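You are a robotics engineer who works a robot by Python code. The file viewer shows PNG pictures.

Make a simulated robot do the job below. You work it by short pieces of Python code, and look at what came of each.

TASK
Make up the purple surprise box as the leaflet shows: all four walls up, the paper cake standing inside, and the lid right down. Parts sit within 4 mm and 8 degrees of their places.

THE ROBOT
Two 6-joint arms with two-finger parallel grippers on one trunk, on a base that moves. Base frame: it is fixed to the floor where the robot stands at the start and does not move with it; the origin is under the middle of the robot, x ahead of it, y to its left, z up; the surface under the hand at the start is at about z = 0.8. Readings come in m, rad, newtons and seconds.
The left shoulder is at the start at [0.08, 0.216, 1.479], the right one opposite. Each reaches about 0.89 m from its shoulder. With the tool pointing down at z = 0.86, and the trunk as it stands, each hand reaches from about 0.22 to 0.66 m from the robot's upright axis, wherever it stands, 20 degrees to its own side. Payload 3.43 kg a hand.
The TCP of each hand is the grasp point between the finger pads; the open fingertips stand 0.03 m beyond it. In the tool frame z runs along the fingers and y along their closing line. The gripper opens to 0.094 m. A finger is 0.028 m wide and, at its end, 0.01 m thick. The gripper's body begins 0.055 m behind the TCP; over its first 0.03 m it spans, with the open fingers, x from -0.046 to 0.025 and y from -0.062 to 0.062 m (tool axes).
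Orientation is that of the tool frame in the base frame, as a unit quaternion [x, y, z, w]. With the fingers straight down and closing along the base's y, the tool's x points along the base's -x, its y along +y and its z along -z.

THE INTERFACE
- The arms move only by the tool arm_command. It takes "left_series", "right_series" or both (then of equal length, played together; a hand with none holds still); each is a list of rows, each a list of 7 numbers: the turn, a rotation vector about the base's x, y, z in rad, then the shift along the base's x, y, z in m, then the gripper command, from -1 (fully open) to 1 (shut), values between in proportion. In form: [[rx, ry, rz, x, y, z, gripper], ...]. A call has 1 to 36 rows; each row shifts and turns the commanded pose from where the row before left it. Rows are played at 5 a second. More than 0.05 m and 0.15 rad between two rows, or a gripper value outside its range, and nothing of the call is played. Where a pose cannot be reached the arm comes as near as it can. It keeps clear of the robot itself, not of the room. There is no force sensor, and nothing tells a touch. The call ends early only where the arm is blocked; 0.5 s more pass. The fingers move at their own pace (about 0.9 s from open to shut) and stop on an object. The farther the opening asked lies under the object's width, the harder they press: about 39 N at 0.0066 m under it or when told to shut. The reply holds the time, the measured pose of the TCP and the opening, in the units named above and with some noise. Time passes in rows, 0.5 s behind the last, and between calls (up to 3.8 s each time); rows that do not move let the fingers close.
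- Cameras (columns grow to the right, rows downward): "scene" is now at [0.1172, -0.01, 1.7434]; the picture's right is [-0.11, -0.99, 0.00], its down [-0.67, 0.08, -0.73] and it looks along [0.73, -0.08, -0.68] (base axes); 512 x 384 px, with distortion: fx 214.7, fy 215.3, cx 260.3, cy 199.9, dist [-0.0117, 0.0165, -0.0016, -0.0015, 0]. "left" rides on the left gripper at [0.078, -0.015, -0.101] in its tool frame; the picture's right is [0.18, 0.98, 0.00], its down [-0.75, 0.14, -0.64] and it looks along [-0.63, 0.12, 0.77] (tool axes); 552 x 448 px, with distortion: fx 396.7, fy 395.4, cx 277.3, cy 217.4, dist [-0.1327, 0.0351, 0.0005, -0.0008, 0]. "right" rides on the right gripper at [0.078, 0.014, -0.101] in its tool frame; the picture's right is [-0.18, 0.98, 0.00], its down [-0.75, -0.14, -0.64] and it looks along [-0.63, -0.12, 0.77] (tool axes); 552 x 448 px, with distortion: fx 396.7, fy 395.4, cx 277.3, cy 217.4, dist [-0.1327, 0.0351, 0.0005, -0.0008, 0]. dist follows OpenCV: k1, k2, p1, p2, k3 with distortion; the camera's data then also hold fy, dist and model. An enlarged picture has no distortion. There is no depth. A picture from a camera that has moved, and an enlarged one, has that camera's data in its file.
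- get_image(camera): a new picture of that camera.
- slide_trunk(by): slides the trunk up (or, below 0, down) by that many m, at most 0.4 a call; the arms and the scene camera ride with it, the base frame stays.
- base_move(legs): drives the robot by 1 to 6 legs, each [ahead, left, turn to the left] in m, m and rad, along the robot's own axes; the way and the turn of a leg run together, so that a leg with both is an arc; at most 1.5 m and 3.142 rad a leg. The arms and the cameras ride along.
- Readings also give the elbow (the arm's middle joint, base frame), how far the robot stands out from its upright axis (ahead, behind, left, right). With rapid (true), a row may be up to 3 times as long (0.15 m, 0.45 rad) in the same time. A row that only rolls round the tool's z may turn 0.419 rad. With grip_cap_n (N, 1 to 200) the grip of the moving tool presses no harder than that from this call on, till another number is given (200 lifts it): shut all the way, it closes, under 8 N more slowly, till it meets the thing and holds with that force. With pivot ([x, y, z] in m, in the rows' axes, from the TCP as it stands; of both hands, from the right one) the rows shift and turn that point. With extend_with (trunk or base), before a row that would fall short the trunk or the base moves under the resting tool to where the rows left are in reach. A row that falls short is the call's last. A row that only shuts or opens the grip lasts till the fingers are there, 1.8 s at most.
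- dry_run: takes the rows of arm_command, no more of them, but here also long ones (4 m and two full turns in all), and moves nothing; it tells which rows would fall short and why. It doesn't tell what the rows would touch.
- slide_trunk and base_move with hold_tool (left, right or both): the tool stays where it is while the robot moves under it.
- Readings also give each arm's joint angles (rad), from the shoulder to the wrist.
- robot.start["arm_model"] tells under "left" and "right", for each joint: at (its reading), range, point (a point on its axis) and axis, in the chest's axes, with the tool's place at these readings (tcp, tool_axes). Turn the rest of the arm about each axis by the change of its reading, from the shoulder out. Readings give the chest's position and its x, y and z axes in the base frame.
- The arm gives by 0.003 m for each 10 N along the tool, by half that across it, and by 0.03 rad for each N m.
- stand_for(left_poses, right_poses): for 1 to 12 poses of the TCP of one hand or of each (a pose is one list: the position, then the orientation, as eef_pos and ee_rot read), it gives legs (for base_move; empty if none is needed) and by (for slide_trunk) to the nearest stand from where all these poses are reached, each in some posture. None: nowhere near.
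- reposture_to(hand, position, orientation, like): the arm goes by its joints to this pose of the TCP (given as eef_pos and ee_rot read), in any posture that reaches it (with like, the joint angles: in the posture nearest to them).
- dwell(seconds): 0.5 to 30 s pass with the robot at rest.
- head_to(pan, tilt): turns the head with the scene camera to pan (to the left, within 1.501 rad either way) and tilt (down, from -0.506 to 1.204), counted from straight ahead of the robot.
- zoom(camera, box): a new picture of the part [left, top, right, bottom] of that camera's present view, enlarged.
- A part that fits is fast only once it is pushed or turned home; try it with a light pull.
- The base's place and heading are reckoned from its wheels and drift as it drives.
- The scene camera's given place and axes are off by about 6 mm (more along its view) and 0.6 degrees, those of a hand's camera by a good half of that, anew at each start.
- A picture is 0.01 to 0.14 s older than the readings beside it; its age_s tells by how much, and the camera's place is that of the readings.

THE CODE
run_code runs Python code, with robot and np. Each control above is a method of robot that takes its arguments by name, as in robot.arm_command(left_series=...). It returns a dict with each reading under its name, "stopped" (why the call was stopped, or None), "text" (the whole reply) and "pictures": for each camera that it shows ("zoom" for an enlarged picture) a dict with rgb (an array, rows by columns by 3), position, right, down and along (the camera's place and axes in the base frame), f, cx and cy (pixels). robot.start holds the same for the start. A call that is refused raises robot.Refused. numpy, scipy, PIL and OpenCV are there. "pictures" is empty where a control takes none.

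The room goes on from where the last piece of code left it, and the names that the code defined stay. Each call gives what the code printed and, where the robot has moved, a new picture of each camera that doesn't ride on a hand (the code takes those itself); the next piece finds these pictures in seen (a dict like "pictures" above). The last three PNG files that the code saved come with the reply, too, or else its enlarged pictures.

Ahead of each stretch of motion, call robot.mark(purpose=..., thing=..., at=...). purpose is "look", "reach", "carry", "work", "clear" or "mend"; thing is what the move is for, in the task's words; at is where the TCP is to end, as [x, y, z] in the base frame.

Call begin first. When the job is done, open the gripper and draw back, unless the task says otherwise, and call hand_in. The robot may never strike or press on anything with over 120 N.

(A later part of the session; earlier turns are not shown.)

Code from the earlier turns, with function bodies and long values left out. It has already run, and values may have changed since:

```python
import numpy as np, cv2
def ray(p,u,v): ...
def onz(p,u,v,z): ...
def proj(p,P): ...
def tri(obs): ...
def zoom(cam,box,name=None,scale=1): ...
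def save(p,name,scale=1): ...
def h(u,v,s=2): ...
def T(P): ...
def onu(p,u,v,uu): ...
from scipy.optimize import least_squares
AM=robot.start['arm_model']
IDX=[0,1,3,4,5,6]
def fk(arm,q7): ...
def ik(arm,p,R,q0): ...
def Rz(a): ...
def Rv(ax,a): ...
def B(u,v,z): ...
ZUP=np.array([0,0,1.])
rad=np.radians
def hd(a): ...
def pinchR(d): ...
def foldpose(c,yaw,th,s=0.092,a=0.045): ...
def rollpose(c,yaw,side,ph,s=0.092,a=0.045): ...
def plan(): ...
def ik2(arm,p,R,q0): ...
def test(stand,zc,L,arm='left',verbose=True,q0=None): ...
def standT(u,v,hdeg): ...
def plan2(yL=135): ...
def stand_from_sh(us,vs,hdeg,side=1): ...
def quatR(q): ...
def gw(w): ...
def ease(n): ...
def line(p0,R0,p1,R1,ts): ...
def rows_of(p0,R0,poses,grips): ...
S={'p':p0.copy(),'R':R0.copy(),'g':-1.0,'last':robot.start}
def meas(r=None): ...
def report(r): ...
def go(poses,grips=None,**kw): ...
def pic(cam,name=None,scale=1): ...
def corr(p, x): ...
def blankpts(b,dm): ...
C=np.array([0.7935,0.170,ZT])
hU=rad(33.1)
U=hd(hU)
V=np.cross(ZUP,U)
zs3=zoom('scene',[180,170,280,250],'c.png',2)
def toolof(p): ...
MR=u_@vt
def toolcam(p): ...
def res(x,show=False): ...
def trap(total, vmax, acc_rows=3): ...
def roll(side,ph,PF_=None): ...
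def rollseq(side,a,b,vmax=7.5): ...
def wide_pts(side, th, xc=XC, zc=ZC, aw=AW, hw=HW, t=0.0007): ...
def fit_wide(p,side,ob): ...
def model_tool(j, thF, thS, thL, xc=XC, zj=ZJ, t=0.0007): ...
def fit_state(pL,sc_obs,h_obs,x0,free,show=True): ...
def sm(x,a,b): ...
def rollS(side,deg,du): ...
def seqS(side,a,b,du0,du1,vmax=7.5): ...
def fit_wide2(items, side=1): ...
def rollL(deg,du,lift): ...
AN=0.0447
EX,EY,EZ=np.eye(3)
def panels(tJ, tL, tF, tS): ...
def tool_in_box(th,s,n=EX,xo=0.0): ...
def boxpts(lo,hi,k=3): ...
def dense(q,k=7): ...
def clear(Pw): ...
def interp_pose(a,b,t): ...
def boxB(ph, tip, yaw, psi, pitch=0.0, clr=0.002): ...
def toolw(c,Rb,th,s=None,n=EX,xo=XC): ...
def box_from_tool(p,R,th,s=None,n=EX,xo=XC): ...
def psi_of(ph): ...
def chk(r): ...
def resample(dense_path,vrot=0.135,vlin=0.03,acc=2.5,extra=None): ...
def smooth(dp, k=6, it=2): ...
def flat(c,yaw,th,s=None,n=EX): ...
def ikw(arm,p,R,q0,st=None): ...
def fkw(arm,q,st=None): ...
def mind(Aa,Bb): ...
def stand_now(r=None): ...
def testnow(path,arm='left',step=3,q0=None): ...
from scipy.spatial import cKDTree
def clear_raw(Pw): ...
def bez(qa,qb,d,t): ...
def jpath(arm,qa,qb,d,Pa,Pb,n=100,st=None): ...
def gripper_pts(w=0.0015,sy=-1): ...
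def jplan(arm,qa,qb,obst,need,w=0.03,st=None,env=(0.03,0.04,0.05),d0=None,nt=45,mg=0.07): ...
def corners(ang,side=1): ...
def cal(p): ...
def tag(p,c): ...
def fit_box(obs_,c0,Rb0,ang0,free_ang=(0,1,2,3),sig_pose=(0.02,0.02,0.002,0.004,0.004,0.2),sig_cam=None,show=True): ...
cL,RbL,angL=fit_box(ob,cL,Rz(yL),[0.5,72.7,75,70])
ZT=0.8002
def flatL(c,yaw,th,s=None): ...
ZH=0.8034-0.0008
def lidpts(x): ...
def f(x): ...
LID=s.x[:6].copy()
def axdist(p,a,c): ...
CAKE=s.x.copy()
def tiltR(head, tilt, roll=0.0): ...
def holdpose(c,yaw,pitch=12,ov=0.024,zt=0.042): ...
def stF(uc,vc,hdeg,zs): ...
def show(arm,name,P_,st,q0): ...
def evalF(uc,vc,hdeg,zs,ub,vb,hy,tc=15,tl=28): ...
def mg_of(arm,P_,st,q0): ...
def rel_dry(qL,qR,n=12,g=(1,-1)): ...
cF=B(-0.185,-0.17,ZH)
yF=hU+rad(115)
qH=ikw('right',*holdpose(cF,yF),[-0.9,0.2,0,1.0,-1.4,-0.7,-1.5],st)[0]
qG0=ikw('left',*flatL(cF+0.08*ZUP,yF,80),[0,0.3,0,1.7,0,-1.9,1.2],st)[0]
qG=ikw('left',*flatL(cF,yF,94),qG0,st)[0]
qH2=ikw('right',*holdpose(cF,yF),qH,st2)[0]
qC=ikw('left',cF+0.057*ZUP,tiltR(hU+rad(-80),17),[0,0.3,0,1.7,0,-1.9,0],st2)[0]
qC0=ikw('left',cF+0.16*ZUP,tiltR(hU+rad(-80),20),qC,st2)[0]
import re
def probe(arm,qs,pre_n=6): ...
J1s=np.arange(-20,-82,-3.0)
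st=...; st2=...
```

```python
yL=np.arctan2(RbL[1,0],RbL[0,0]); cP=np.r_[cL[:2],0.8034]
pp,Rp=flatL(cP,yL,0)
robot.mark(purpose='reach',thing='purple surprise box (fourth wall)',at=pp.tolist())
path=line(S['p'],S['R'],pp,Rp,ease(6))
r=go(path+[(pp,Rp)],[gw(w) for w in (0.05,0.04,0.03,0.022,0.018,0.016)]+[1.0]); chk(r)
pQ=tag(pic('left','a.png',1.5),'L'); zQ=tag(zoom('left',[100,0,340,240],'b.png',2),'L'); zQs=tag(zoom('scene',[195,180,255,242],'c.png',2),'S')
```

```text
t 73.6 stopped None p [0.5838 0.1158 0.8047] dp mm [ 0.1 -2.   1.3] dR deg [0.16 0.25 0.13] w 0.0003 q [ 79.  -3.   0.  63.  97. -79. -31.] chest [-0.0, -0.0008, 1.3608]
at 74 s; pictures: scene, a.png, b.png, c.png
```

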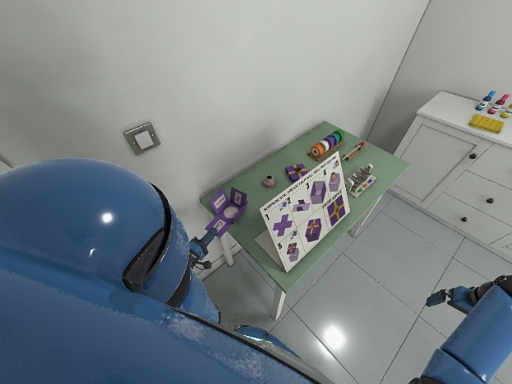

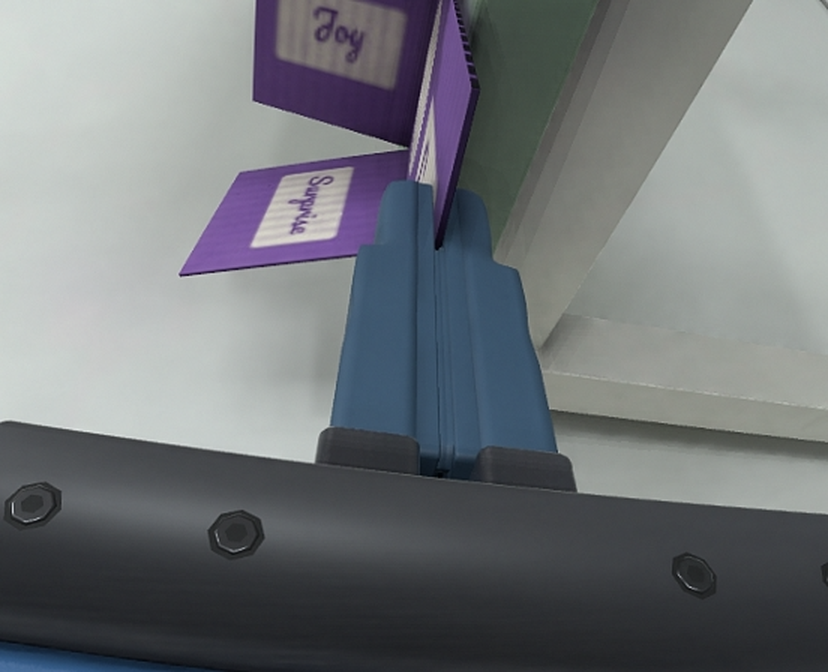

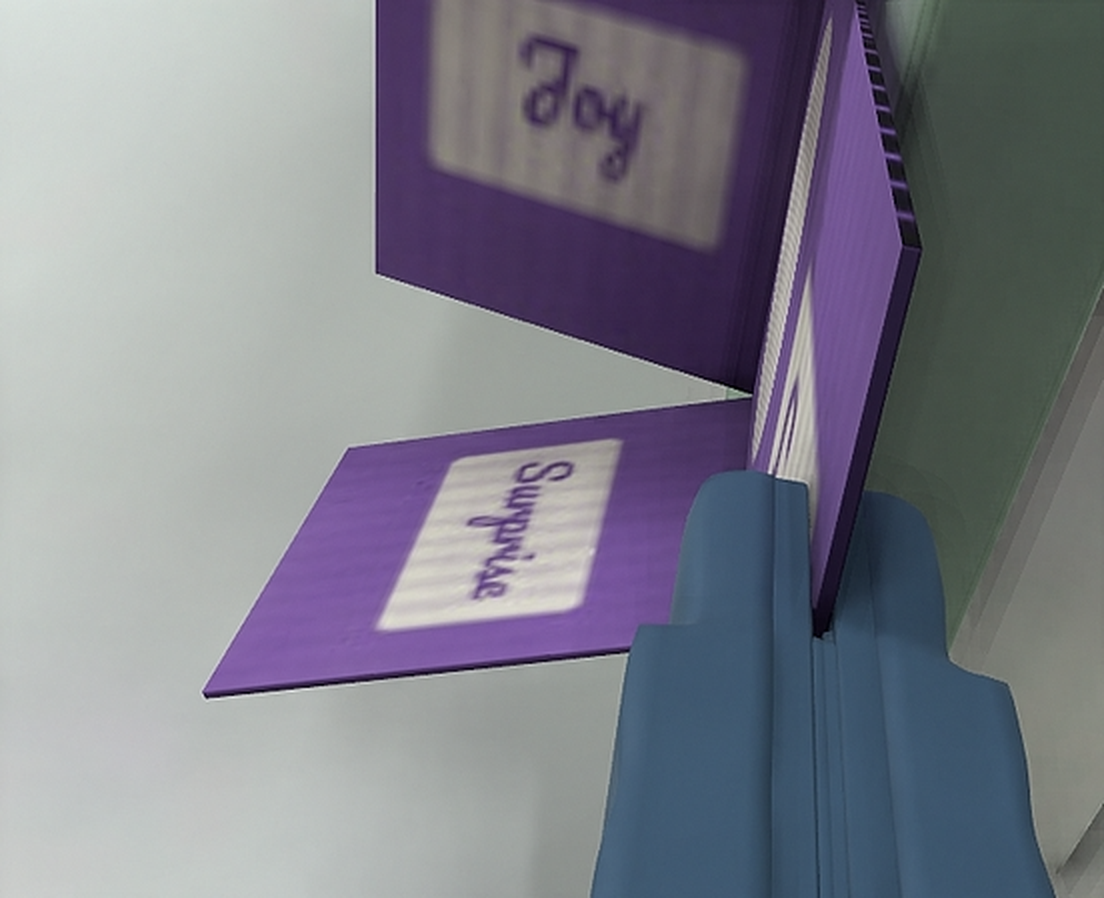

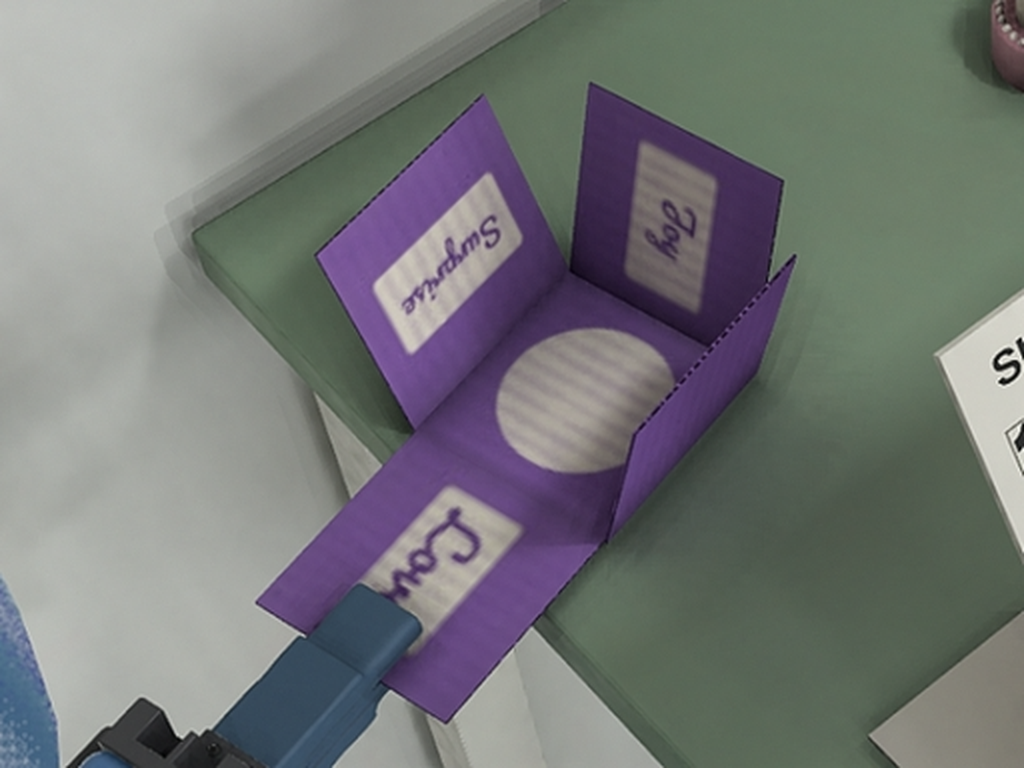

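```python
ob=[(zQ,k,a) for k,a in {'LFi':(902,246),'JSi':(376,273),'SJi':(349,448),'SLi':(202,692),'JSi0':(752,395)}.items()]+[(zQs,k,a) for k,a in {'LSi':(256,602),'LFi':(446,721),'SLi':(317,256),'SJi':(484,96),'JSi':(591,84),'JFi':(783,180),'FLo':(635,434),'FJo':(796,257),'SLi0':(417,427)}.items()]
c_,Rb_,ang_=fit_box(ob,cL,RbL,angL,sig_pose=(0.02,0.02,0.003,0.03,0.03,0.2))
pm,Rm=toolof(pQ); Pc=corners(ang_)
for k in ('LFm','LSm','LFm0','LSm0'): print(k,Rm.T@(c_+Rb_@Pc[k]-pm))
hg=Rm.T@(c_+Rb_@(AN*EX)-pm); print('hinge in tool',hg,'world z',(c_+Rb_@(AN*EX))[2],pm)
SL=float(hg[2]); XL=float(hg[0])
def flatL(c,yaw,th,s=None): return toolw(np.array(c),Rz(yaw),th,SL if s is None else s,EX,XL)
ZH=0.8030
c4=B(-0.19,-0.125,ZH); y4=hU+rad(105)
dp=[(S['p'],S['R'])]
for t in np.linspace(0,1,61)[1:]:
    f=sm(t,0.35,1.15)/sm(1,0.35,1.15); dp.append(flatL(cP+(c4-cP)*f,yL+(y4-yL)*f,76*t))
path,_=resample(dp,vrot=0.14)
print(len(path),np.min([clear(gripper_pts()@R_.T+p_) for p_,R_ in path],axis=0))
d=robot.dry_run(left_series=rows_of(S['p'],S['R'],path,1))['text']; print(d); _=testnow(path)
o,Rb=stand_now()
for t in (0,0.33,0.66,1):
    st=stF(-0.745+0.38*t,0.30-0.01*t,-77.5-6.5*t,1.455); show('left','carry',(path[-1][0]+0.094*ZUP,path[-1][1]),st,[0.3,0.2,0,1.8,0,-1.7,1.2])
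print(T(o),np.degrees(np.arctan2(Rb[1,0],Rb[0,0])-hU))
```

```text
c [0.6866 0.0237 0.8027] sd [0.0008 0.0005 0.0005] T [-0.1695 -0.0642  0.8027] yaw 137.53 tilt [1.29 0.29] ang [-1.6 71.6 74.6 71.1] sd [0.5 0.4 0.4 0.3] cost 13.8 n 28
res [ 0.   0.   0.2 -0.1 -1.2  0.3  0.7 -0.1  0.3  0.  -0.3 -0.5 -0.2  0.6
  0.  -0.8  0.4 -0.4 -0.4 -0.9 -0.   0.7  0.5 -0.3  0.1 -0.5 -0.   2.1] cam {'L': array([ 0.0001,  0.    ,  0.    , -0.    ,  0.    , -0.0001]), 'S': array([ 0.0011, -0.0009, -0.0041, -0.0002, -0.0001,  0.0003])}
LFm [ 0.0439 -0.0002  0.0053]
LSm [-0.0437  0.0003  0.0057]
LFm0 [ 0.0444 -0.0008  0.093 ]
LSm0 [-0.0432 -0.0003  0.0934]
hinge in tool [ 0.0006 -0.0006  0.0932] world z 0.8037193707572534 [0.5849 0.1168 0.8033]
14 [0.038 0.158 0.047]
every row is in reach
1         [ 79.  -6.  71.  90. -76. -24.] err 0.0000 mg 28 elb [-0.53  0.26  1.  ] wr [-0.25  0.27  0.83]
4         [ 73. -11.  97.  63. -71.   5.] err 0.0000 mg 34 elb [-0.56  0.26  1.  ] wr [-0.25  0.24  0.94]
7         [ 59.  -7. 108.  36. -77.  33.] err 0.0000 mg 38 elb [-0.54  0.26  1.  ] wr [-0.24  0.16  1.02]
10        [ 44.   2. 107.  16. -90.  52.] err 0.0000 mg 25 elb [-0.49  0.23  1.  ] wr [-0.23  0.06  1.07]
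13        [  36.   11.  101.    8. -100.   58.] err 0.0000 mg 15 elb [-0.45  0.19  1.01] wr [-0.22 -0.01  1.09]
end       [  36.   11.  101.    8. -100.   58.] err 0.0000 mg 15 elb [-0.45  0.19  1.01] wr [-0.22 -0.01  1.09]
carry      [ 34.  10. 101.   7. -99.  60.] err 0.0000 mg 16 elb [-0.44  0.2   1.1 ] wr [-0.22 -0.01  1.19] grip [0.152 0.158 0.06 ] fa [0.356 0.228 0.172] ctr 0.32
carry      [  22.   -3.  117.    4. -101.   73.] err 0.0000 mg 14 elb [-0.38  0.24  1.09] wr [-0.22 -0.01  1.19] grip [0.152 0.158 0.06 ] fa [0.358 0.228 0.188] ctr 0.24
carry      [   3.  -13.  126.   -1. -100.   94.] err 0.0000 mg 15 elb [-0.28  0.29  1.09] wr [-0.22 -0.01  1.19] grip [0.152 0.158 0.06 ] fa [0.366 0.228 0.205] ctr 0.22
carry      [ -24.  -14.  127.   -8. -101.  120.] err 0.0000 mg 14 elb [-0.13  0.28  1.09] wr [-0.22 -0.01  1.19] grip [0.152 0.158 0.06 ] fa [0.365 0.135 0.207] ctr 0.23
[-0.758   0.2902  1.3608] -77.54492778293206
at 74 s; pictures: scene
```

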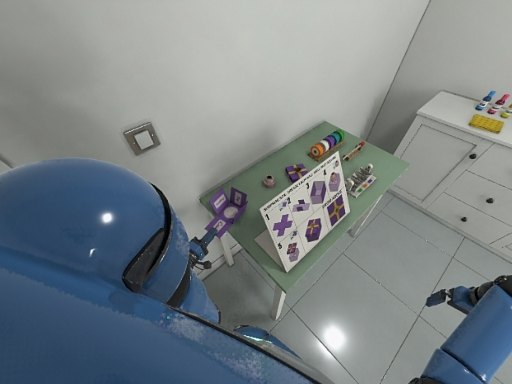

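```python
robot.mark(purpose='work',thing='purple surprise box (fold the fourth wall up)',at=path[-1][0].tolist())
r=go(path,1); chk(r)
pU=tag(pic('left','a.png',1.5),'L')
robot.mark(purpose='carry',thing='purple surprise box',at=(path[-1][0]+0.094*ZUP).tolist())
r=robot.slide_trunk(by=0.094); S['last']=r; S['p']=S['p']+0.094*ZUP; report(r)
pU2=tag(pic('left','b.png',1.5),'L'); z=zoom('scene',[185,170,305,260],'c.png',2)
```

```text
t 76.8 stopped None p [0.6524 0.0058 0.8931] dp mm [-0.5 -1.1 -0.3] dR deg [ 0.34 -0.13  0.11] w 0.0003 q [  36.   10.    0.  101.    7. -100.   59.] chest [-0.0, -0.0008, 1.3607]
t 78.5 stopped None p [0.6528 0.0053 0.9868] dp mm [-0.1 -1.6 -0.6] dR deg [ 0.34 -0.13  0.11] w 0.0003 q [  36.   10.    0.  101.    8. -100.   59.] chest [0.0003, -0.0012, 1.454]
at 78 s; pictures: scene, a.png, b.png, c.png
```

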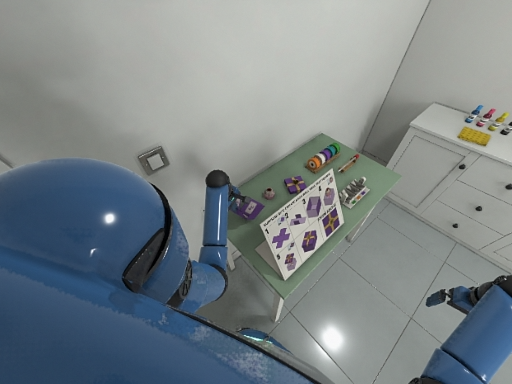

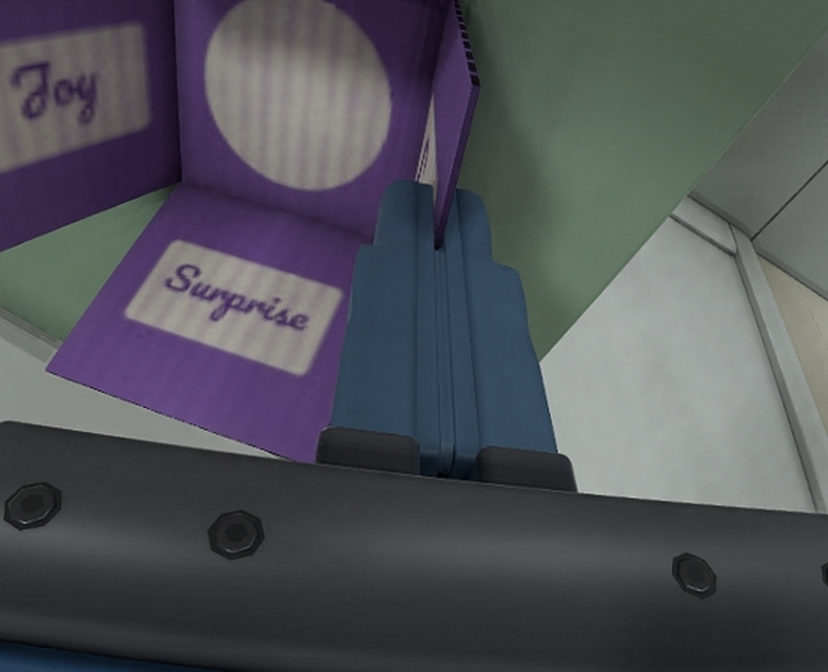

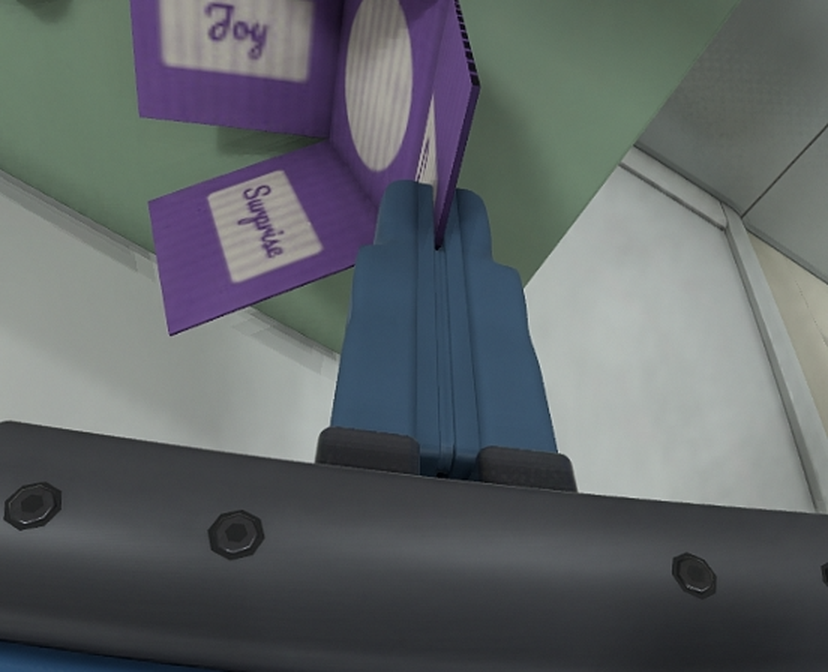

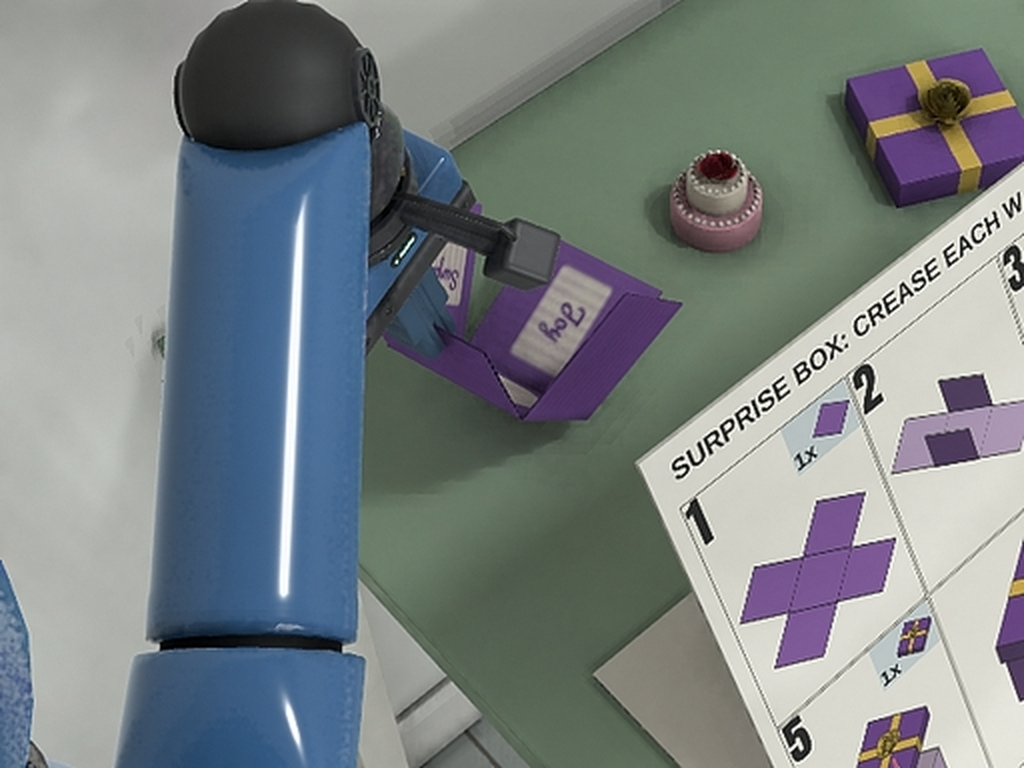

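```python
o,Rb=stand_now(); tgt=B(-0.367,0.292,o[2]); turn=(hU+rad(-84))-np.arctan2(Rb[1,0],Rb[0,0])
leg=Rz(-turn/2)@Rb.T@(tgt-o); print(leg,turn)
robot.mark(purpose='carry',thing='purple surprise box',at=S['p'].tolist())
r=robot.base_move(legs=[[float(leg[0]),float(leg[1]),float(turn)]],hold_tool='left'); S['last']=r; report(r); print(r['text'])
o,Rb=stand_now(); print(T(o),np.degrees(np.arctan2(Rb[1,0],Rb[0,0])-hU))
pV=tag(pic('left','b.png',1.5),'L')
```

```text
[0.0605 0.3863 0.    ] -0.11266226364184562
t 86.6 stopped None p [0.6561 0.0102 0.9883] dp mm [3.2 3.3 0.9] dR deg [0.32 0.15 0.45] w 0.0003 q [ -23.  -13.    0.  127.   -8. -102.  120.] chest [0.3291, 0.2189, 1.4536]
clock: 86.6
left_eef_pos: [0.6561, 0.0102, 0.9883]
left_ee_rot: [-0.408, 0.905, -0.108, 0.05]
left_gripper_width: 0.0003
left_joint angles: [-0.401, -0.22, 0.0, 2.21, -0.131, -1.785, 2.091]
left_elbow: [0.5327, 0.3332, 1.0928]
right_eef_pos: [0.4099, -0.4166, 0.9853]
right_ee_rot: [0.428, 0.904, 0.0, -0.001]
right_gripper_width: 0.094
right_joint angles: [0.264, 0.37, 0.0, 1.51, 0.0, -1.88, -0.264]
right_elbow: [0.2797, -0.1302, 1.1296]
trunk travel left (down, up): [-0.785, 0.055]
robot x, y, heading: [0.3293, 0.2129, -0.886]
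stands out: [0.589, 0.401, 0.378, 0.402]
chest position: [0.3291, 0.2189, 1.4536]
chest axes: [[0.6347, -0.7727, 0.0002], [0.7727, 0.6347, -0.0001], [0.0, 0.0002, 1.0]]
head pan, tilt: [0.62, 0.902]
[-0.3623  0.2946  1.4536] -83.70012997865082
at 87 s; pictures: scene, b.png
```

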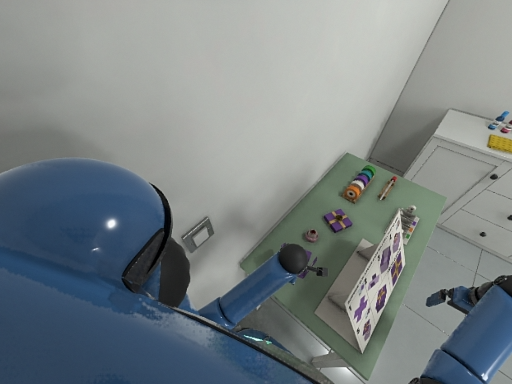

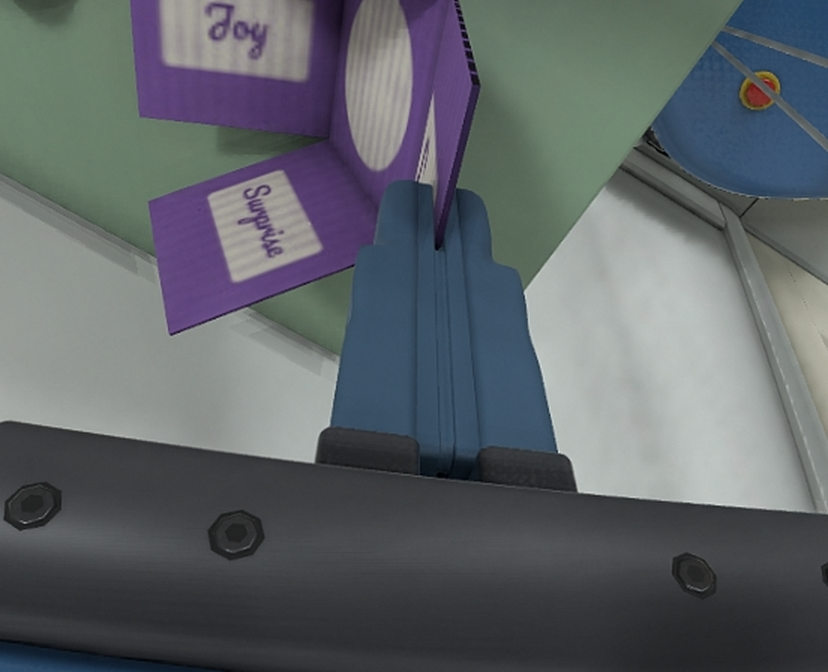

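```python
S['p'],S['R']=toolof(pV); print(S['p'],meas()[0])
zW=tag(zoom('scene',[295,195,365,250],'a.png',2),'S'); zW2=tag(zoom('scene',[230,215,420,370],'b.png',2),'S')
for vb in (-0.11,-0.125,-0.14):
  for ub,hy in ((-0.19,-75),(-0.2,-65)):
    show('left',f'{vb} {hy}',flatL(B(ub,vb,ZH),hU+rad(hy+180),137),stand_now(),[0,0.6,0,0.8,0,-1.9,1.8])
```

```text
[0.6574 0.0104 0.988 ] [0.6561 0.0102 0.9883]
-0.11 -75  [  -7.   41.   18.   12. -104.  104.] err 0.0000 mg 11 elb [-0.14 -0.03  1.2 ] wr [-0.14 -0.28  1.01] grip [0.027 0.096 0.09 ] fa [0.206 0.15  0.225] ctr 0.39
-0.11 -65  [  -5.   34.   31.   18. -108.  112.] err 0.0000 mg 7 elb [-0.13  0.    1.18] wr [-0.13 -0.27  1.01] grip [0.027 0.07  0.1  ] fa [0.206 0.134 0.244] ctr 0.37
-0.125 -75 [  -7.   44.   12.   12. -101.  103.] err 0.0088 mg 10 elb [-0.14 -0.04  1.22] wr [-0.14 -0.28  1.01] grip [0.027 0.096 0.09 ] fa [0.213 0.15  0.226] ctr 0.40
-0.125 -65 [  -5.   44.   12.   17. -100.  110.] err 0.0023 mg 10 elb [-0.13 -0.04  1.22] wr [-0.13 -0.28  1.01] grip [0.027 0.07  0.1  ] fa [0.208 0.134 0.244] ctr 0.40
-0.14 -75  [  -7.   45.   12.   12. -101.  103.] err 0.0184 mg 10 elb [-0.14 -0.04  1.22] wr [-0.14 -0.29  1.02] grip [0.027 0.096 0.09 ] fa [0.221 0.15  0.227] ctr 0.40
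-0.14 -65  [  -5.   44.   12.   17. -100.  110.] err 0.0118 mg 10 elb [-0.13 -0.04  1.22] wr [-0.13 -0.29  1.02] grip [0.027 0.07  0.1  ] fa [0.216 0.134 0.244] ctr 0.41
at 87 s; pictures: a.png, b.png
```

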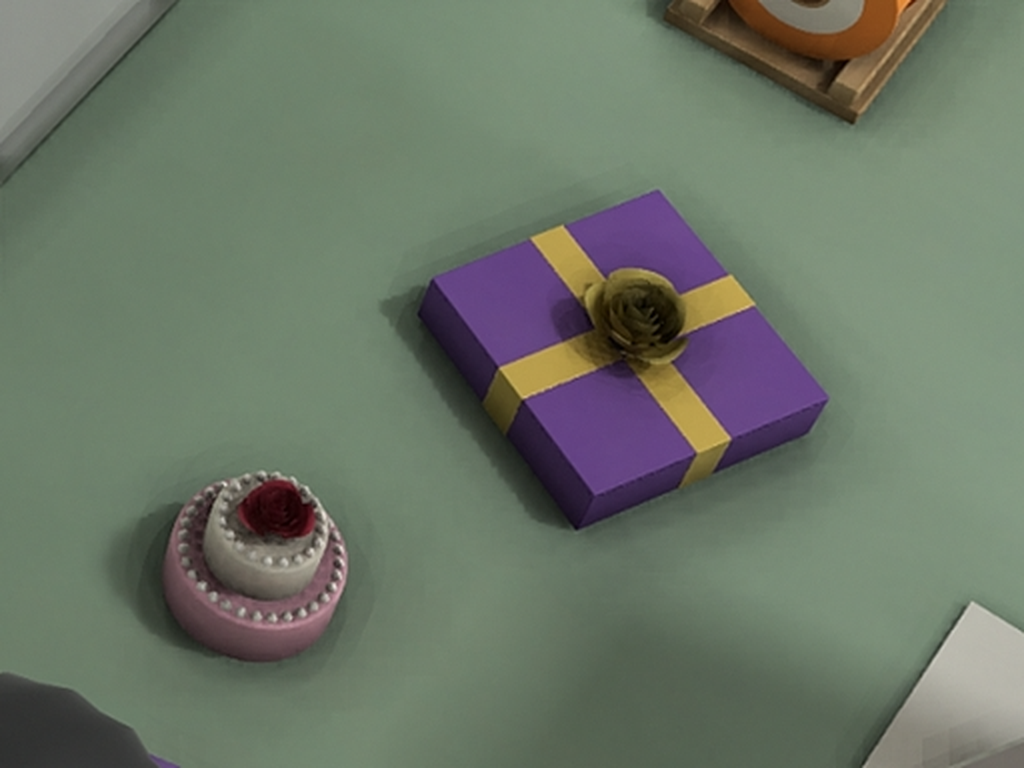

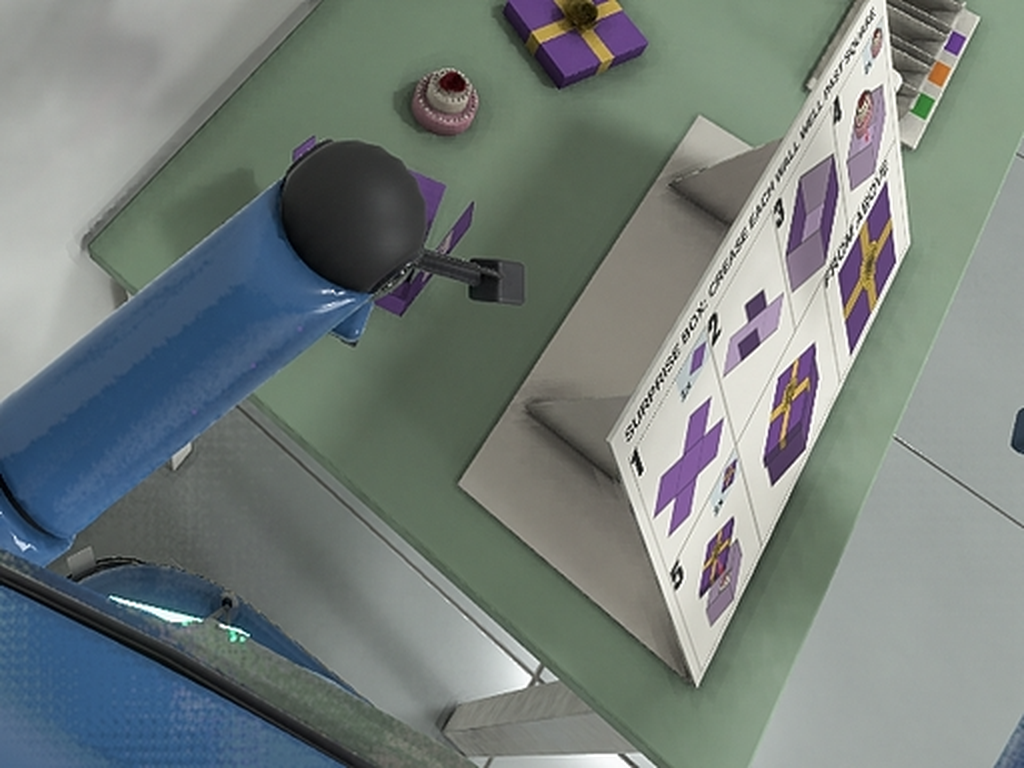

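```python
tag(zs3,'S')
P_,e_=tri([(cal(zW2),*h(607,441)),(cal(zs3),*h(791,368))]); print('leaflet top',T(P_),e_)
for nm,a in (('foot',(459,483)),('foot far',(698,115)),('front foot',(697,687)),('table corner',(88,247)),('rib',(527,404))): print(nm,T(onz(cal(zW2),*h(*a),ZT+0.002)))
D=lidpts(LID)
for k,a in {'At':(594,496),'Bt':(433,280),'Ct':(659,190),'Dt':(829,398)}.items(): print(k,(onz(cal(zW),*h(*a),D[k][2])-D[k])*1e3)
c5=B(-0.195,-0.105,ZH); y5=hU+rad(180-68)
hj=S['p']+S['R']@np.array([XL,0,SL]); print('hinge now',T(hj))
c_now=hj-AN*hd(y4); 
dp=[]
for t in np.linspace(0,1,41):
    hz=(hj[2]-ZH)*(1-t)**1.3; be=np.arcsin(min(hz,0.06)/0.0894); fwd=0.0894*(1-np.cos(be))
    ct=c5-fwd*hd(y5); w=sm(t,-0.05,0.35); w=(w-sm(0,-0.05,0.35))/(1-sm(0,-0.05,0.35))
    c_=c_now+(ct-c_now)*w; c_[2]=ZH+hz
    dp.append(flatL(c_,y4+(y5-y4)*w,76+14*sm(t,0.4,1.6)/0.5))
dp[0]=(S['p'],S['R'])
for th in np.linspace(90,136.5,25)[1:]: dp.append(flatL(c5,y5,th))
pathC,_=resample(smooth(dp,2,1),vrot=0.12,vlin=0.022)
print(len(pathC),[np.round(T(p_+R_@np.array([XL,0,SL])),3).tolist() for p_,R_ in pathC])
_=testnow(pathC); print(robot.dry_run(left_series=rows_of(S['p'],S['R'],pathC,1))['text'])
```

```text
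leaflet top [-0.3779 -0.0545  1.0505] [np.float64(0.0017003658878601247), np.float64(0.001700365887860029)]
foot [-0.3358 -0.0494  0.8022]
foot far [-0.3318 -0.4656  0.8022]
front foot [-0.5276 -0.0506  0.8022]
table corner [0.0089 0.008  0.8022]
rib [-0.345  -0.1336  0.8022]
At [7.2994 9.3121 0.    ]
Bt [ 6.2675 10.0898  0.    ]
Ct [ 7.8395 10.0579  0.    ]
Dt [ 8.211   9.4548 -0.    ]
hinge now [-0.1956 -0.0807  0.8975]
16 [[-0.196, -0.081, 0.893], [-0.198, -0.082, 0.883], [-0.202, -0.084, 0.865], [-0.207, -0.074, 0.847], [-0.21, -0.067, 0.828], [-0.212, -0.064, 0.813], [-0.212, -0.064, 0.804], [-0.212, -0.064, 0.803], [-0.212, -0.064, 0.803], [-0.212, -0.064, 0.803], [-0.212, -0.064, 0.803], [-0.212, -0.064, 0.803], [-0.212, -0.063, 0.803], [-0.212, -0.063, 0.803], [-0.212, -0.064, 0.803], [-0.212, -0.064, 0.803]]
1         [ -24.  -13.  124.   -8. -100.  123.] err 0.0000 mg 15 elb [-0.13  0.28  1.09] wr [-0.22 -0.01  1.17]
4         [-26. -14. 115.  -7. -93. 131.] err 0.0000 mg 22 elb [-0.12  0.29  1.09] wr [-0.23 -0.01  1.12]
7         [ -17.   -3.  102.    3. -103.  123.] err 0.0000 mg 12 elb [-0.14  0.22  1.09] wr [-0.2  -0.09  1.1 ]
10        [ -10.    9.   83.   11. -113.  118.] err 0.0000 mg 2 elb [-0.15  0.14  1.1 ] wr [-0.17 -0.17  1.08]
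13        [  -6.   25.   50.   16. -114.  113.] err 0.0000 mg 1 elb [-0.14  0.05  1.14] wr [-0.14 -0.25  1.03]
end       [  -5.   33.   34.   16. -110.  111.] err 0.0000 mg 5 elb [-0.14  0.01  1.17] wr [-0.13 -0.26  1.01]
every row is in reach
at 87 s; pictures: scene
```

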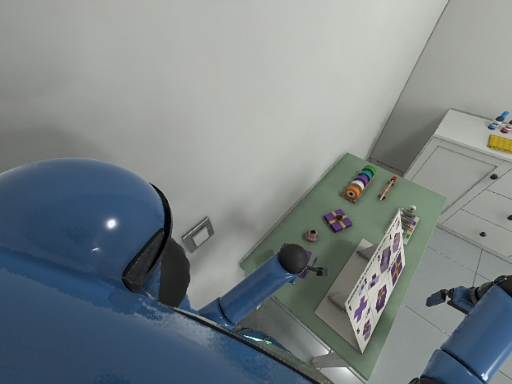

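```python
dC=np.array([0.006,0.007,0]); C=C+dC; C[2]=ZT; LID[:2]+=dC[:2]; CAKE[:2]+=dC[:2]
def tri_cloud(a,b,c_,n=14): return np.array([a+(b-a)*i/n+(c_-a)*j/n for i in range(n+1) for j in range(n+1-i)])
LEAF=np.vstack([dense(np.array([B(-0.536,-0.054,ZT),B(-0.536,-0.475,ZT),B(-0.382,-0.475,1.052),B(-0.382,-0.054,1.052)]),36),
 dense(np.array([B(-0.536,-0.054,ZT+0.003),B(-0.536,-0.475,ZT+0.003),B(-0.342,-0.475,ZT+0.003),B(-0.342,-0.054,ZT+0.003)]),24)]+[tri_cloud(B(-0.345,vv,ZT),B(-0.536,vv,ZT),B(-0.41,vv,1.005)) for vv in (-0.137,-0.39)])
LT=cKDTree(LEAF)
def clear_raw(Pw):
    t=np.c_[(Pw-C)@U,(Pw-C)@V,Pw[:,2]-ZT]
    dout=np.hypot(np.maximum(0,t[:,1]),np.maximum(0,-0.58-t[:,0]))
    tab=np.where(dout==0,t[:,2],np.hypot(dout,np.maximum(0,t[:,2])))
    return np.array([tab.min(),(0.008-t[:,0]).min(),LT.query(Pw)[0].min()])
def clear(Pw): return clear_raw(Pw).round(3)
def camcube(sy):
    A_=MR.copy(); 
    if sy>0: A_=np.diag([1,-1,1])@A_
    return boxpts((-0.017,-0.017,-0.034),(0.017,0.017,0.002))@A_.T+np.array([0.078,sy*0.015,-0.101])
def gripper_pts(w=0.0015,sy=-1):
    G=[]
    for s_ in (1,-1):
        G.append(boxpts((-0.014,s_*w/2,0.003),(0.014,s_*(w/2+0.011),0.03),4)); G.append(boxpts((-0.014,s_*w/2,-0.055),(0.014,s_*(w/2+0.016),0.003),5))
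    G.append(boxpts((-0.025,-0.062,-0.115),(0.025,0.062,-0.055),5)); G.append(boxpts((-0.046,-0.025,-0.115),(-0.025,0.025,-0.06))); G.append(camcube(sy))
    G.append(np.array([[0.042*np.cos(a),0.042*np.sin(a),z] for a in np.linspace(0,6.28,10) for z in (-0.125,-0.165,-0.205,-0.245)]))
    return np.vstack(G)
def armaxis(arm,q,st=None):
    J=fkw(arm,q,st)[2]; return np.array([J[3]+(J[5]-J[3])*t for t in np.linspace(0,1,12)]+[J[1]+(J[3]-J[1])*t for t in np.linspace(0,1,10)])
def boxcloud(c,Rb,ang): return np.vstack([dense(v,12) for v in panels(ang[0],ang[1],ang[3],ang[2]).values()])@Rb.T+c
def dirpose(P,head,pitch):
    z=np.cos(rad(pitch))*hd(head)-np.sin(rad(pitch))*ZUP; y=np.cross(hd(head),ZUP); R=np.c_[np.cross(y,z),y,z]
    if R[2,0]<0: R=R@Rz(np.pi)
    return np.array(P),R
SR={'p':np.array(S['last']['right_eef_pos']),'R':quatR(S['last']['right_ee_rot']),'g':-1.0}
qR0=np.array(S['last']['right_joint angles'])
cF=B(-0.172,-0.19,ZH); yF=hU+rad(180-59); HP=holdpose(cF,yF,pitch=11)
qH=show('right','hold',HP,stand_now(),[-0.9,0.2,0,0.8,-2.0,-0.6,-0.8])
WP=dirpose(B(-0.325,0.0,0.875),hU+rad(-25),18); qW=show('right','wait',WP,stand_now(),[-0.4,-0.3,0,1.4,-1.7,-0.9,-1.0])
# left path
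c5a=B(-0.2,-0.123,ZH); c5=B(-0.2,-0.111,ZH)
dp=[]
for t in np.linspace(0,1,41):
    hz=(hj[2]-ZH)*(1-t)**1.3; be=np.arcsin(min(hz,0.06)/0.0894); fwd=0.0894*(1-np.cos(be))
    ct=c5a-0.7*fwd*hd(y5); w=(sm(t,-0.05,0.35)-sm(0,-0.05,0.35))/(1-sm(0,-0.05,0.35))
    c_=c_now+(ct-c_now)*w; c_[2]=ZH+hz
    dp.append(flatL(c_,y4+(y5-y4)*w,76+14*sm(t,0.4,1.6)/0.5))
dp[0]=(S['p'],S['R'])
for th in np.linspace(90,136.5,25)[1:]: dp.append(flatL(c5a+(c5-c5a)*sm(th,115,136.5),y5,th))
dpC=smooth(dp,2,1); pathC,_=resample(dpC,vrot=0.12,vlin=0.022); _=testnow(pathC)
obst=np.vstack([boxcloud(c5a,Rz(y5),[90,72,75,71])]+[gripper_pts()@R_.T+p_ for p_,R_ in pathC[::2]])
dR_=jplan('right',qR0,qW,obst,lambda t:0.04,w=0.094,env=(0.03,0.05,0.055))
dpR=jpath('right',qR0,qW,dR_,(SR['p'],SR['R']),WP); pathR1,_=resample(dpR,vrot=0.14,vlin=0.04)
print(len(pathC),len(pathR1),np.degrees(dR_).round()); print([np.round(T(p_),2).tolist() for p_,_ in pathR1[::2]])
print(np.min([clear(gripper_pts(0.094,1)@R_.T+p_) for p_,R_ in pathR1],axis=0),min(mind(gripper_pts(0.094,1)@R_.T+p_,obst) for p_,R_ in pathR1))
_=testnow(pathR1,'right')
```

```text
hold       [ -53.    8.   46. -128.  -36.  -40.] err 0.0000 mg 36 elb [-0.5   0.15  1.1 ] wr [-0.3   0.03  0.88] grip [0.008 0.167 0.047] fa [0.085 0.31  0.119] ctr 0.19
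wait       [ -29.  -28.   91.  -78.   29. -114.] err 0.0000 mg 38 elb [-0.65  0.3   1.12] wr [-0.5   0.08  0.94] grip [0.05  0.292 0.042] fa [0.161 0.51  0.143] ctr 0.23
1         [ -24.  -12.  124.   -8. -100.  123.] err 0.0000 mg 15 elb [-0.14  0.28  1.09] wr [-0.23 -0.02  1.17]
4         [-25. -12. 113.  -7. -93. 129.] err 0.0000 mg 22 elb [-0.14  0.27  1.09] wr [-0.24 -0.03  1.12]
7         [ -16.   -1.  100.    3. -103.  122.] err 0.0000 mg 12 elb [-0.15  0.21  1.09] wr [-0.21 -0.11  1.1 ]
10        [ -10.   11.   80.   10. -112.  117.] err 0.0000 mg 3 elb [-0.15  0.13  1.11] wr [-0.17 -0.19  1.08]
13        [  -6.   27.   48.   15. -113.  112.] err 0.0000 mg 2 elb [-0.15  0.04  1.15] wr [-0.14 -0.25  1.03]
end       [  -5.   34.   32.   16. -109.  110.] err 0.0000 mg 6 elb [-0.14  0.    1.17] wr [-0.14 -0.27  1.01]
16 38 [[ 9. 15.  0. 11.  2. -2.  2.]
 [22.  4.  0. 14. -1.  2.  3.]]
[[-0.65, -0.29, 0.99], [-0.66, -0.31, 1.0], [-0.67, -0.34, 1.01], [-0.68, -0.36, 1.03], [-0.69, -0.37, 1.04], [-0.68, -0.38, 1.05], [-0.67, -0.37, 1.06], [-0.64, -0.37, 1.06], [-0.61, -0.36, 1.05], [-0.57, -0.34, 1.04], [-0.54, -0.32, 1.03], [-0.5, -0.3, 1.01], [-0.46, -0.27, 0.99], [-0.43, -0.23, 0.98], [-0.4, -0.19, 0.95], [-0.37, -0.15, 0.93], [-0.35, -0.1, 0.91], [-0.33, -0.05, 0.89], [-0.33, -0.01, 0.88]]
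[0.05  0.279 0.001] 0.028386040124752307
1         [  15.   21.   87.   -2. -104.  -18.] err 0.0000 mg 11 elb [-0.6   0.03  1.13] wr [-0.65 -0.28  1.19]
4         [ 13.  19.  91. -10. -90. -28.] err 0.0000 mg 25 elb [-0.59  0.03  1.12] wr [-0.63 -0.27  1.2 ]
7         [ 11.  16.  94. -19. -74. -39.] err 0.0000 mg 41 elb [-0.59  0.05  1.12] wr [-0.61 -0.26  1.19]
10        [  9.  11.  96. -28. -58. -50.] err 0.0000 mg 51 elb [-0.58  0.08  1.11] wr [-0.59 -0.23  1.16]
13        [  6.   5.  98. -37. -43. -60.] err 0.0000 mg 49 elb [-0.58  0.12  1.1 ] wr [-0.57 -0.2   1.13]
16        [  2.  -0.  98. -44. -30. -69.] err 0.0000 mg 49 elb [-0.57  0.15  1.09] wr [-0.55 -0.17  1.1 ]
19        [ -2.  -5.  98. -51. -18. -78.] err 0.0000 mg 49 elb [-0.58  0.19  1.09] wr [-0.53 -0.13  1.07]
22        [ -6. -10.  97. -57.  -8. -85.] err 0.0000 mg 50 elb [-0.58  0.22  1.09] wr [-0.52 -0.09  1.04]
25        [-10. -14.  96. -63.   1. -91.] err 0.0000 mg 51 elb [-0.59  0.24  1.09] wr [-0.5  -0.06  1.01]
28        [-15. -19.  95. -67.  10. -98.] err 0.0000 mg 47 elb [-0.61  0.26  1.1 ] wr [-0.5  -0.02  0.99]
31        [ -20.  -22.   94.  -72.   17. -104.] err 0.0000 mg 44 elb [-0.62  0.28  1.1 ] wr [-0.49  0.02  0.97]
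34        [ -25.  -26.   92.  -76.   25. -110.] err 0.0000 mg 40 elb [-0.64  0.29  1.11] wr [-0.5   0.06  0.95]
37        [ -29.  -28.   91.  -78.   29. -114.] err 0.0000 mg 38 elb [-0.65  0.3   1.12] wr [-0.5   0.08  0.94]
end       [ -29.  -28.   91.  -78.   29. -114.] err 0.0000 mg 38 elb [-0.65  0.3   1.12] wr [-0.5   0.08  0.94]
at 87 s; pictures: none, as the robot has not moved
```

```python
from scipy.interpolate import BSpline
def bspl(ctrl):
    n=len(ctrl); k=3; kn=np.r_[[0]*k,np.linspace(0,1,n-k+1),[1]*k]; return BSpline(kn,np.array(ctrl),k)
def splan(arm,ctrl0,obst_at,need,w,env,nt=40,j1min=None,mg=0.08,nfev=40,wl=0.02):
    ctrl0=np.array(ctrl0); m=AM[arm]; lo=np.array([m['range'][i][0] for i in IDX])+mg; hi=np.array([m['range'][i][1] for i in IDX])-mg
    if j1min is not None: lo[0]=rad(j1min)
    ts=np.linspace(0.01,0.99,nt); G=gripper_pts(w,-1 if arm=='left' else 1); trees=[cKDTree(obst_at(t)) for t in ts]; W_=np.array([1,1,1,0.5,0.6,0.3])
    def mk(x): c_=ctrl0.copy(); c_[1:-1][:,IDX]=x.reshape(-1,6); return c_
    def f(x):
        c_=mk(x); sp=bspl(c_); r=list((np.diff(c_[:,IDX],axis=0)*W_*wl).ravel())
        for t,tr in zip(ts,trees):
            q=sp(t); p,R,_=fkw(arm,q); Pw=G@R.T+p; ax=armaxis(arm,q)
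            r.append(max(0,need(t)-tr.query(Pw)[0].min())); r.append(max(0,need(t)+0.055-tr.query(ax)[0].min())); r.append(max(0,0.095-LT.query(ax)[0].min()))
            r+=list(np.maximum(0,np.array(env(t))-clear_raw(Pw))); r+=list(np.maximum(0,lo-q[IDX])*0.5+np.maximum(0,q[IDX]-hi)*0.5); r.append(max(0,q[5]+0.35)*0.3)
        return np.array(r)
    s=least_squares(f,ctrl0[1:-1][:,IDX].ravel(),x_scale=0.1,max_nfev=nfev); return mk(s.x)
def spath(arm,ctrl,Pa,Pb,n=150):
    sp=bspl(ctrl); a=fkw(arm,ctrl[0]); b=fkw(arm,ctrl[-1]); Ea=(Pa[0]-a[0],Pa[1]@a[1].T); Eb=(Pb[0]-b[0],Pb[1]@b[1].T); out=[]
    for t in np.linspace(0,1,n+1):
        p,R,_=fkw(arm,sp(t)); e=interp_pose(Ea,Eb,t); out.append((p+e[0],e[1]@R))
    return out
WP=dirpose(B(-0.325,-0.03,0.865),hU+rad(-50),48); qW=show('right','wait',WP,stand_now(),[-0.8,-0.1,0,1.5,-0.9,-0.9,-1.6])
print(mind(gripper_pts(0.094,1)@WP[1].T+WP[0],obst))
VP=(B(-0.56,0.02,0.90),tiltR(hU+rad(-60),8,-20)); qV=show('right','via',VP,stand_now(),[0,-0.3,0,1.9,0,-1.5,-0.5])
VP2=(B(-0.40,0.04,0.89),tiltR(hU+rad(-40),15,-50)); qV2=show('right','via2',VP2,stand_now(),[-0.7,-0.3,0,1.9,0,-1.5,-1.0])
print(np.degrees(qR0))
```

```text
wait       [ -49.  -23.  104.  -16.  -41. -157.] err 0.0000 mg 15 elb [-0.67  0.25  1.11] wr [-0.41  0.08  1.02] grip [0.033 0.293 0.03 ] fa [0.23  0.421 0.129] ctr 0.20
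0.040470026457203254
via        [  5. -34. 125.   4. -84. -49.] err 0.0000 mg 22 elb [-0.58  0.36  1.13] wr [-0.57  0.04  1.1 ] grip [0.07  0.513 0.075] fa [0.306 0.582 0.215] ctr 0.21
via2       [-43. -28. 120.   0. -76. -50.] err 0.0000 mg 27 elb [-0.68  0.28  1.12] wr [-0.44  0.07  1.09] grip [0.064 0.372 0.041] fa [0.297 0.449 0.145] ctr 0.21
[  15.1261   21.1994    0.       86.5166    0.     -107.7161  -15.1261]
at 87 s; pictures: none, as the robot has not moved
```

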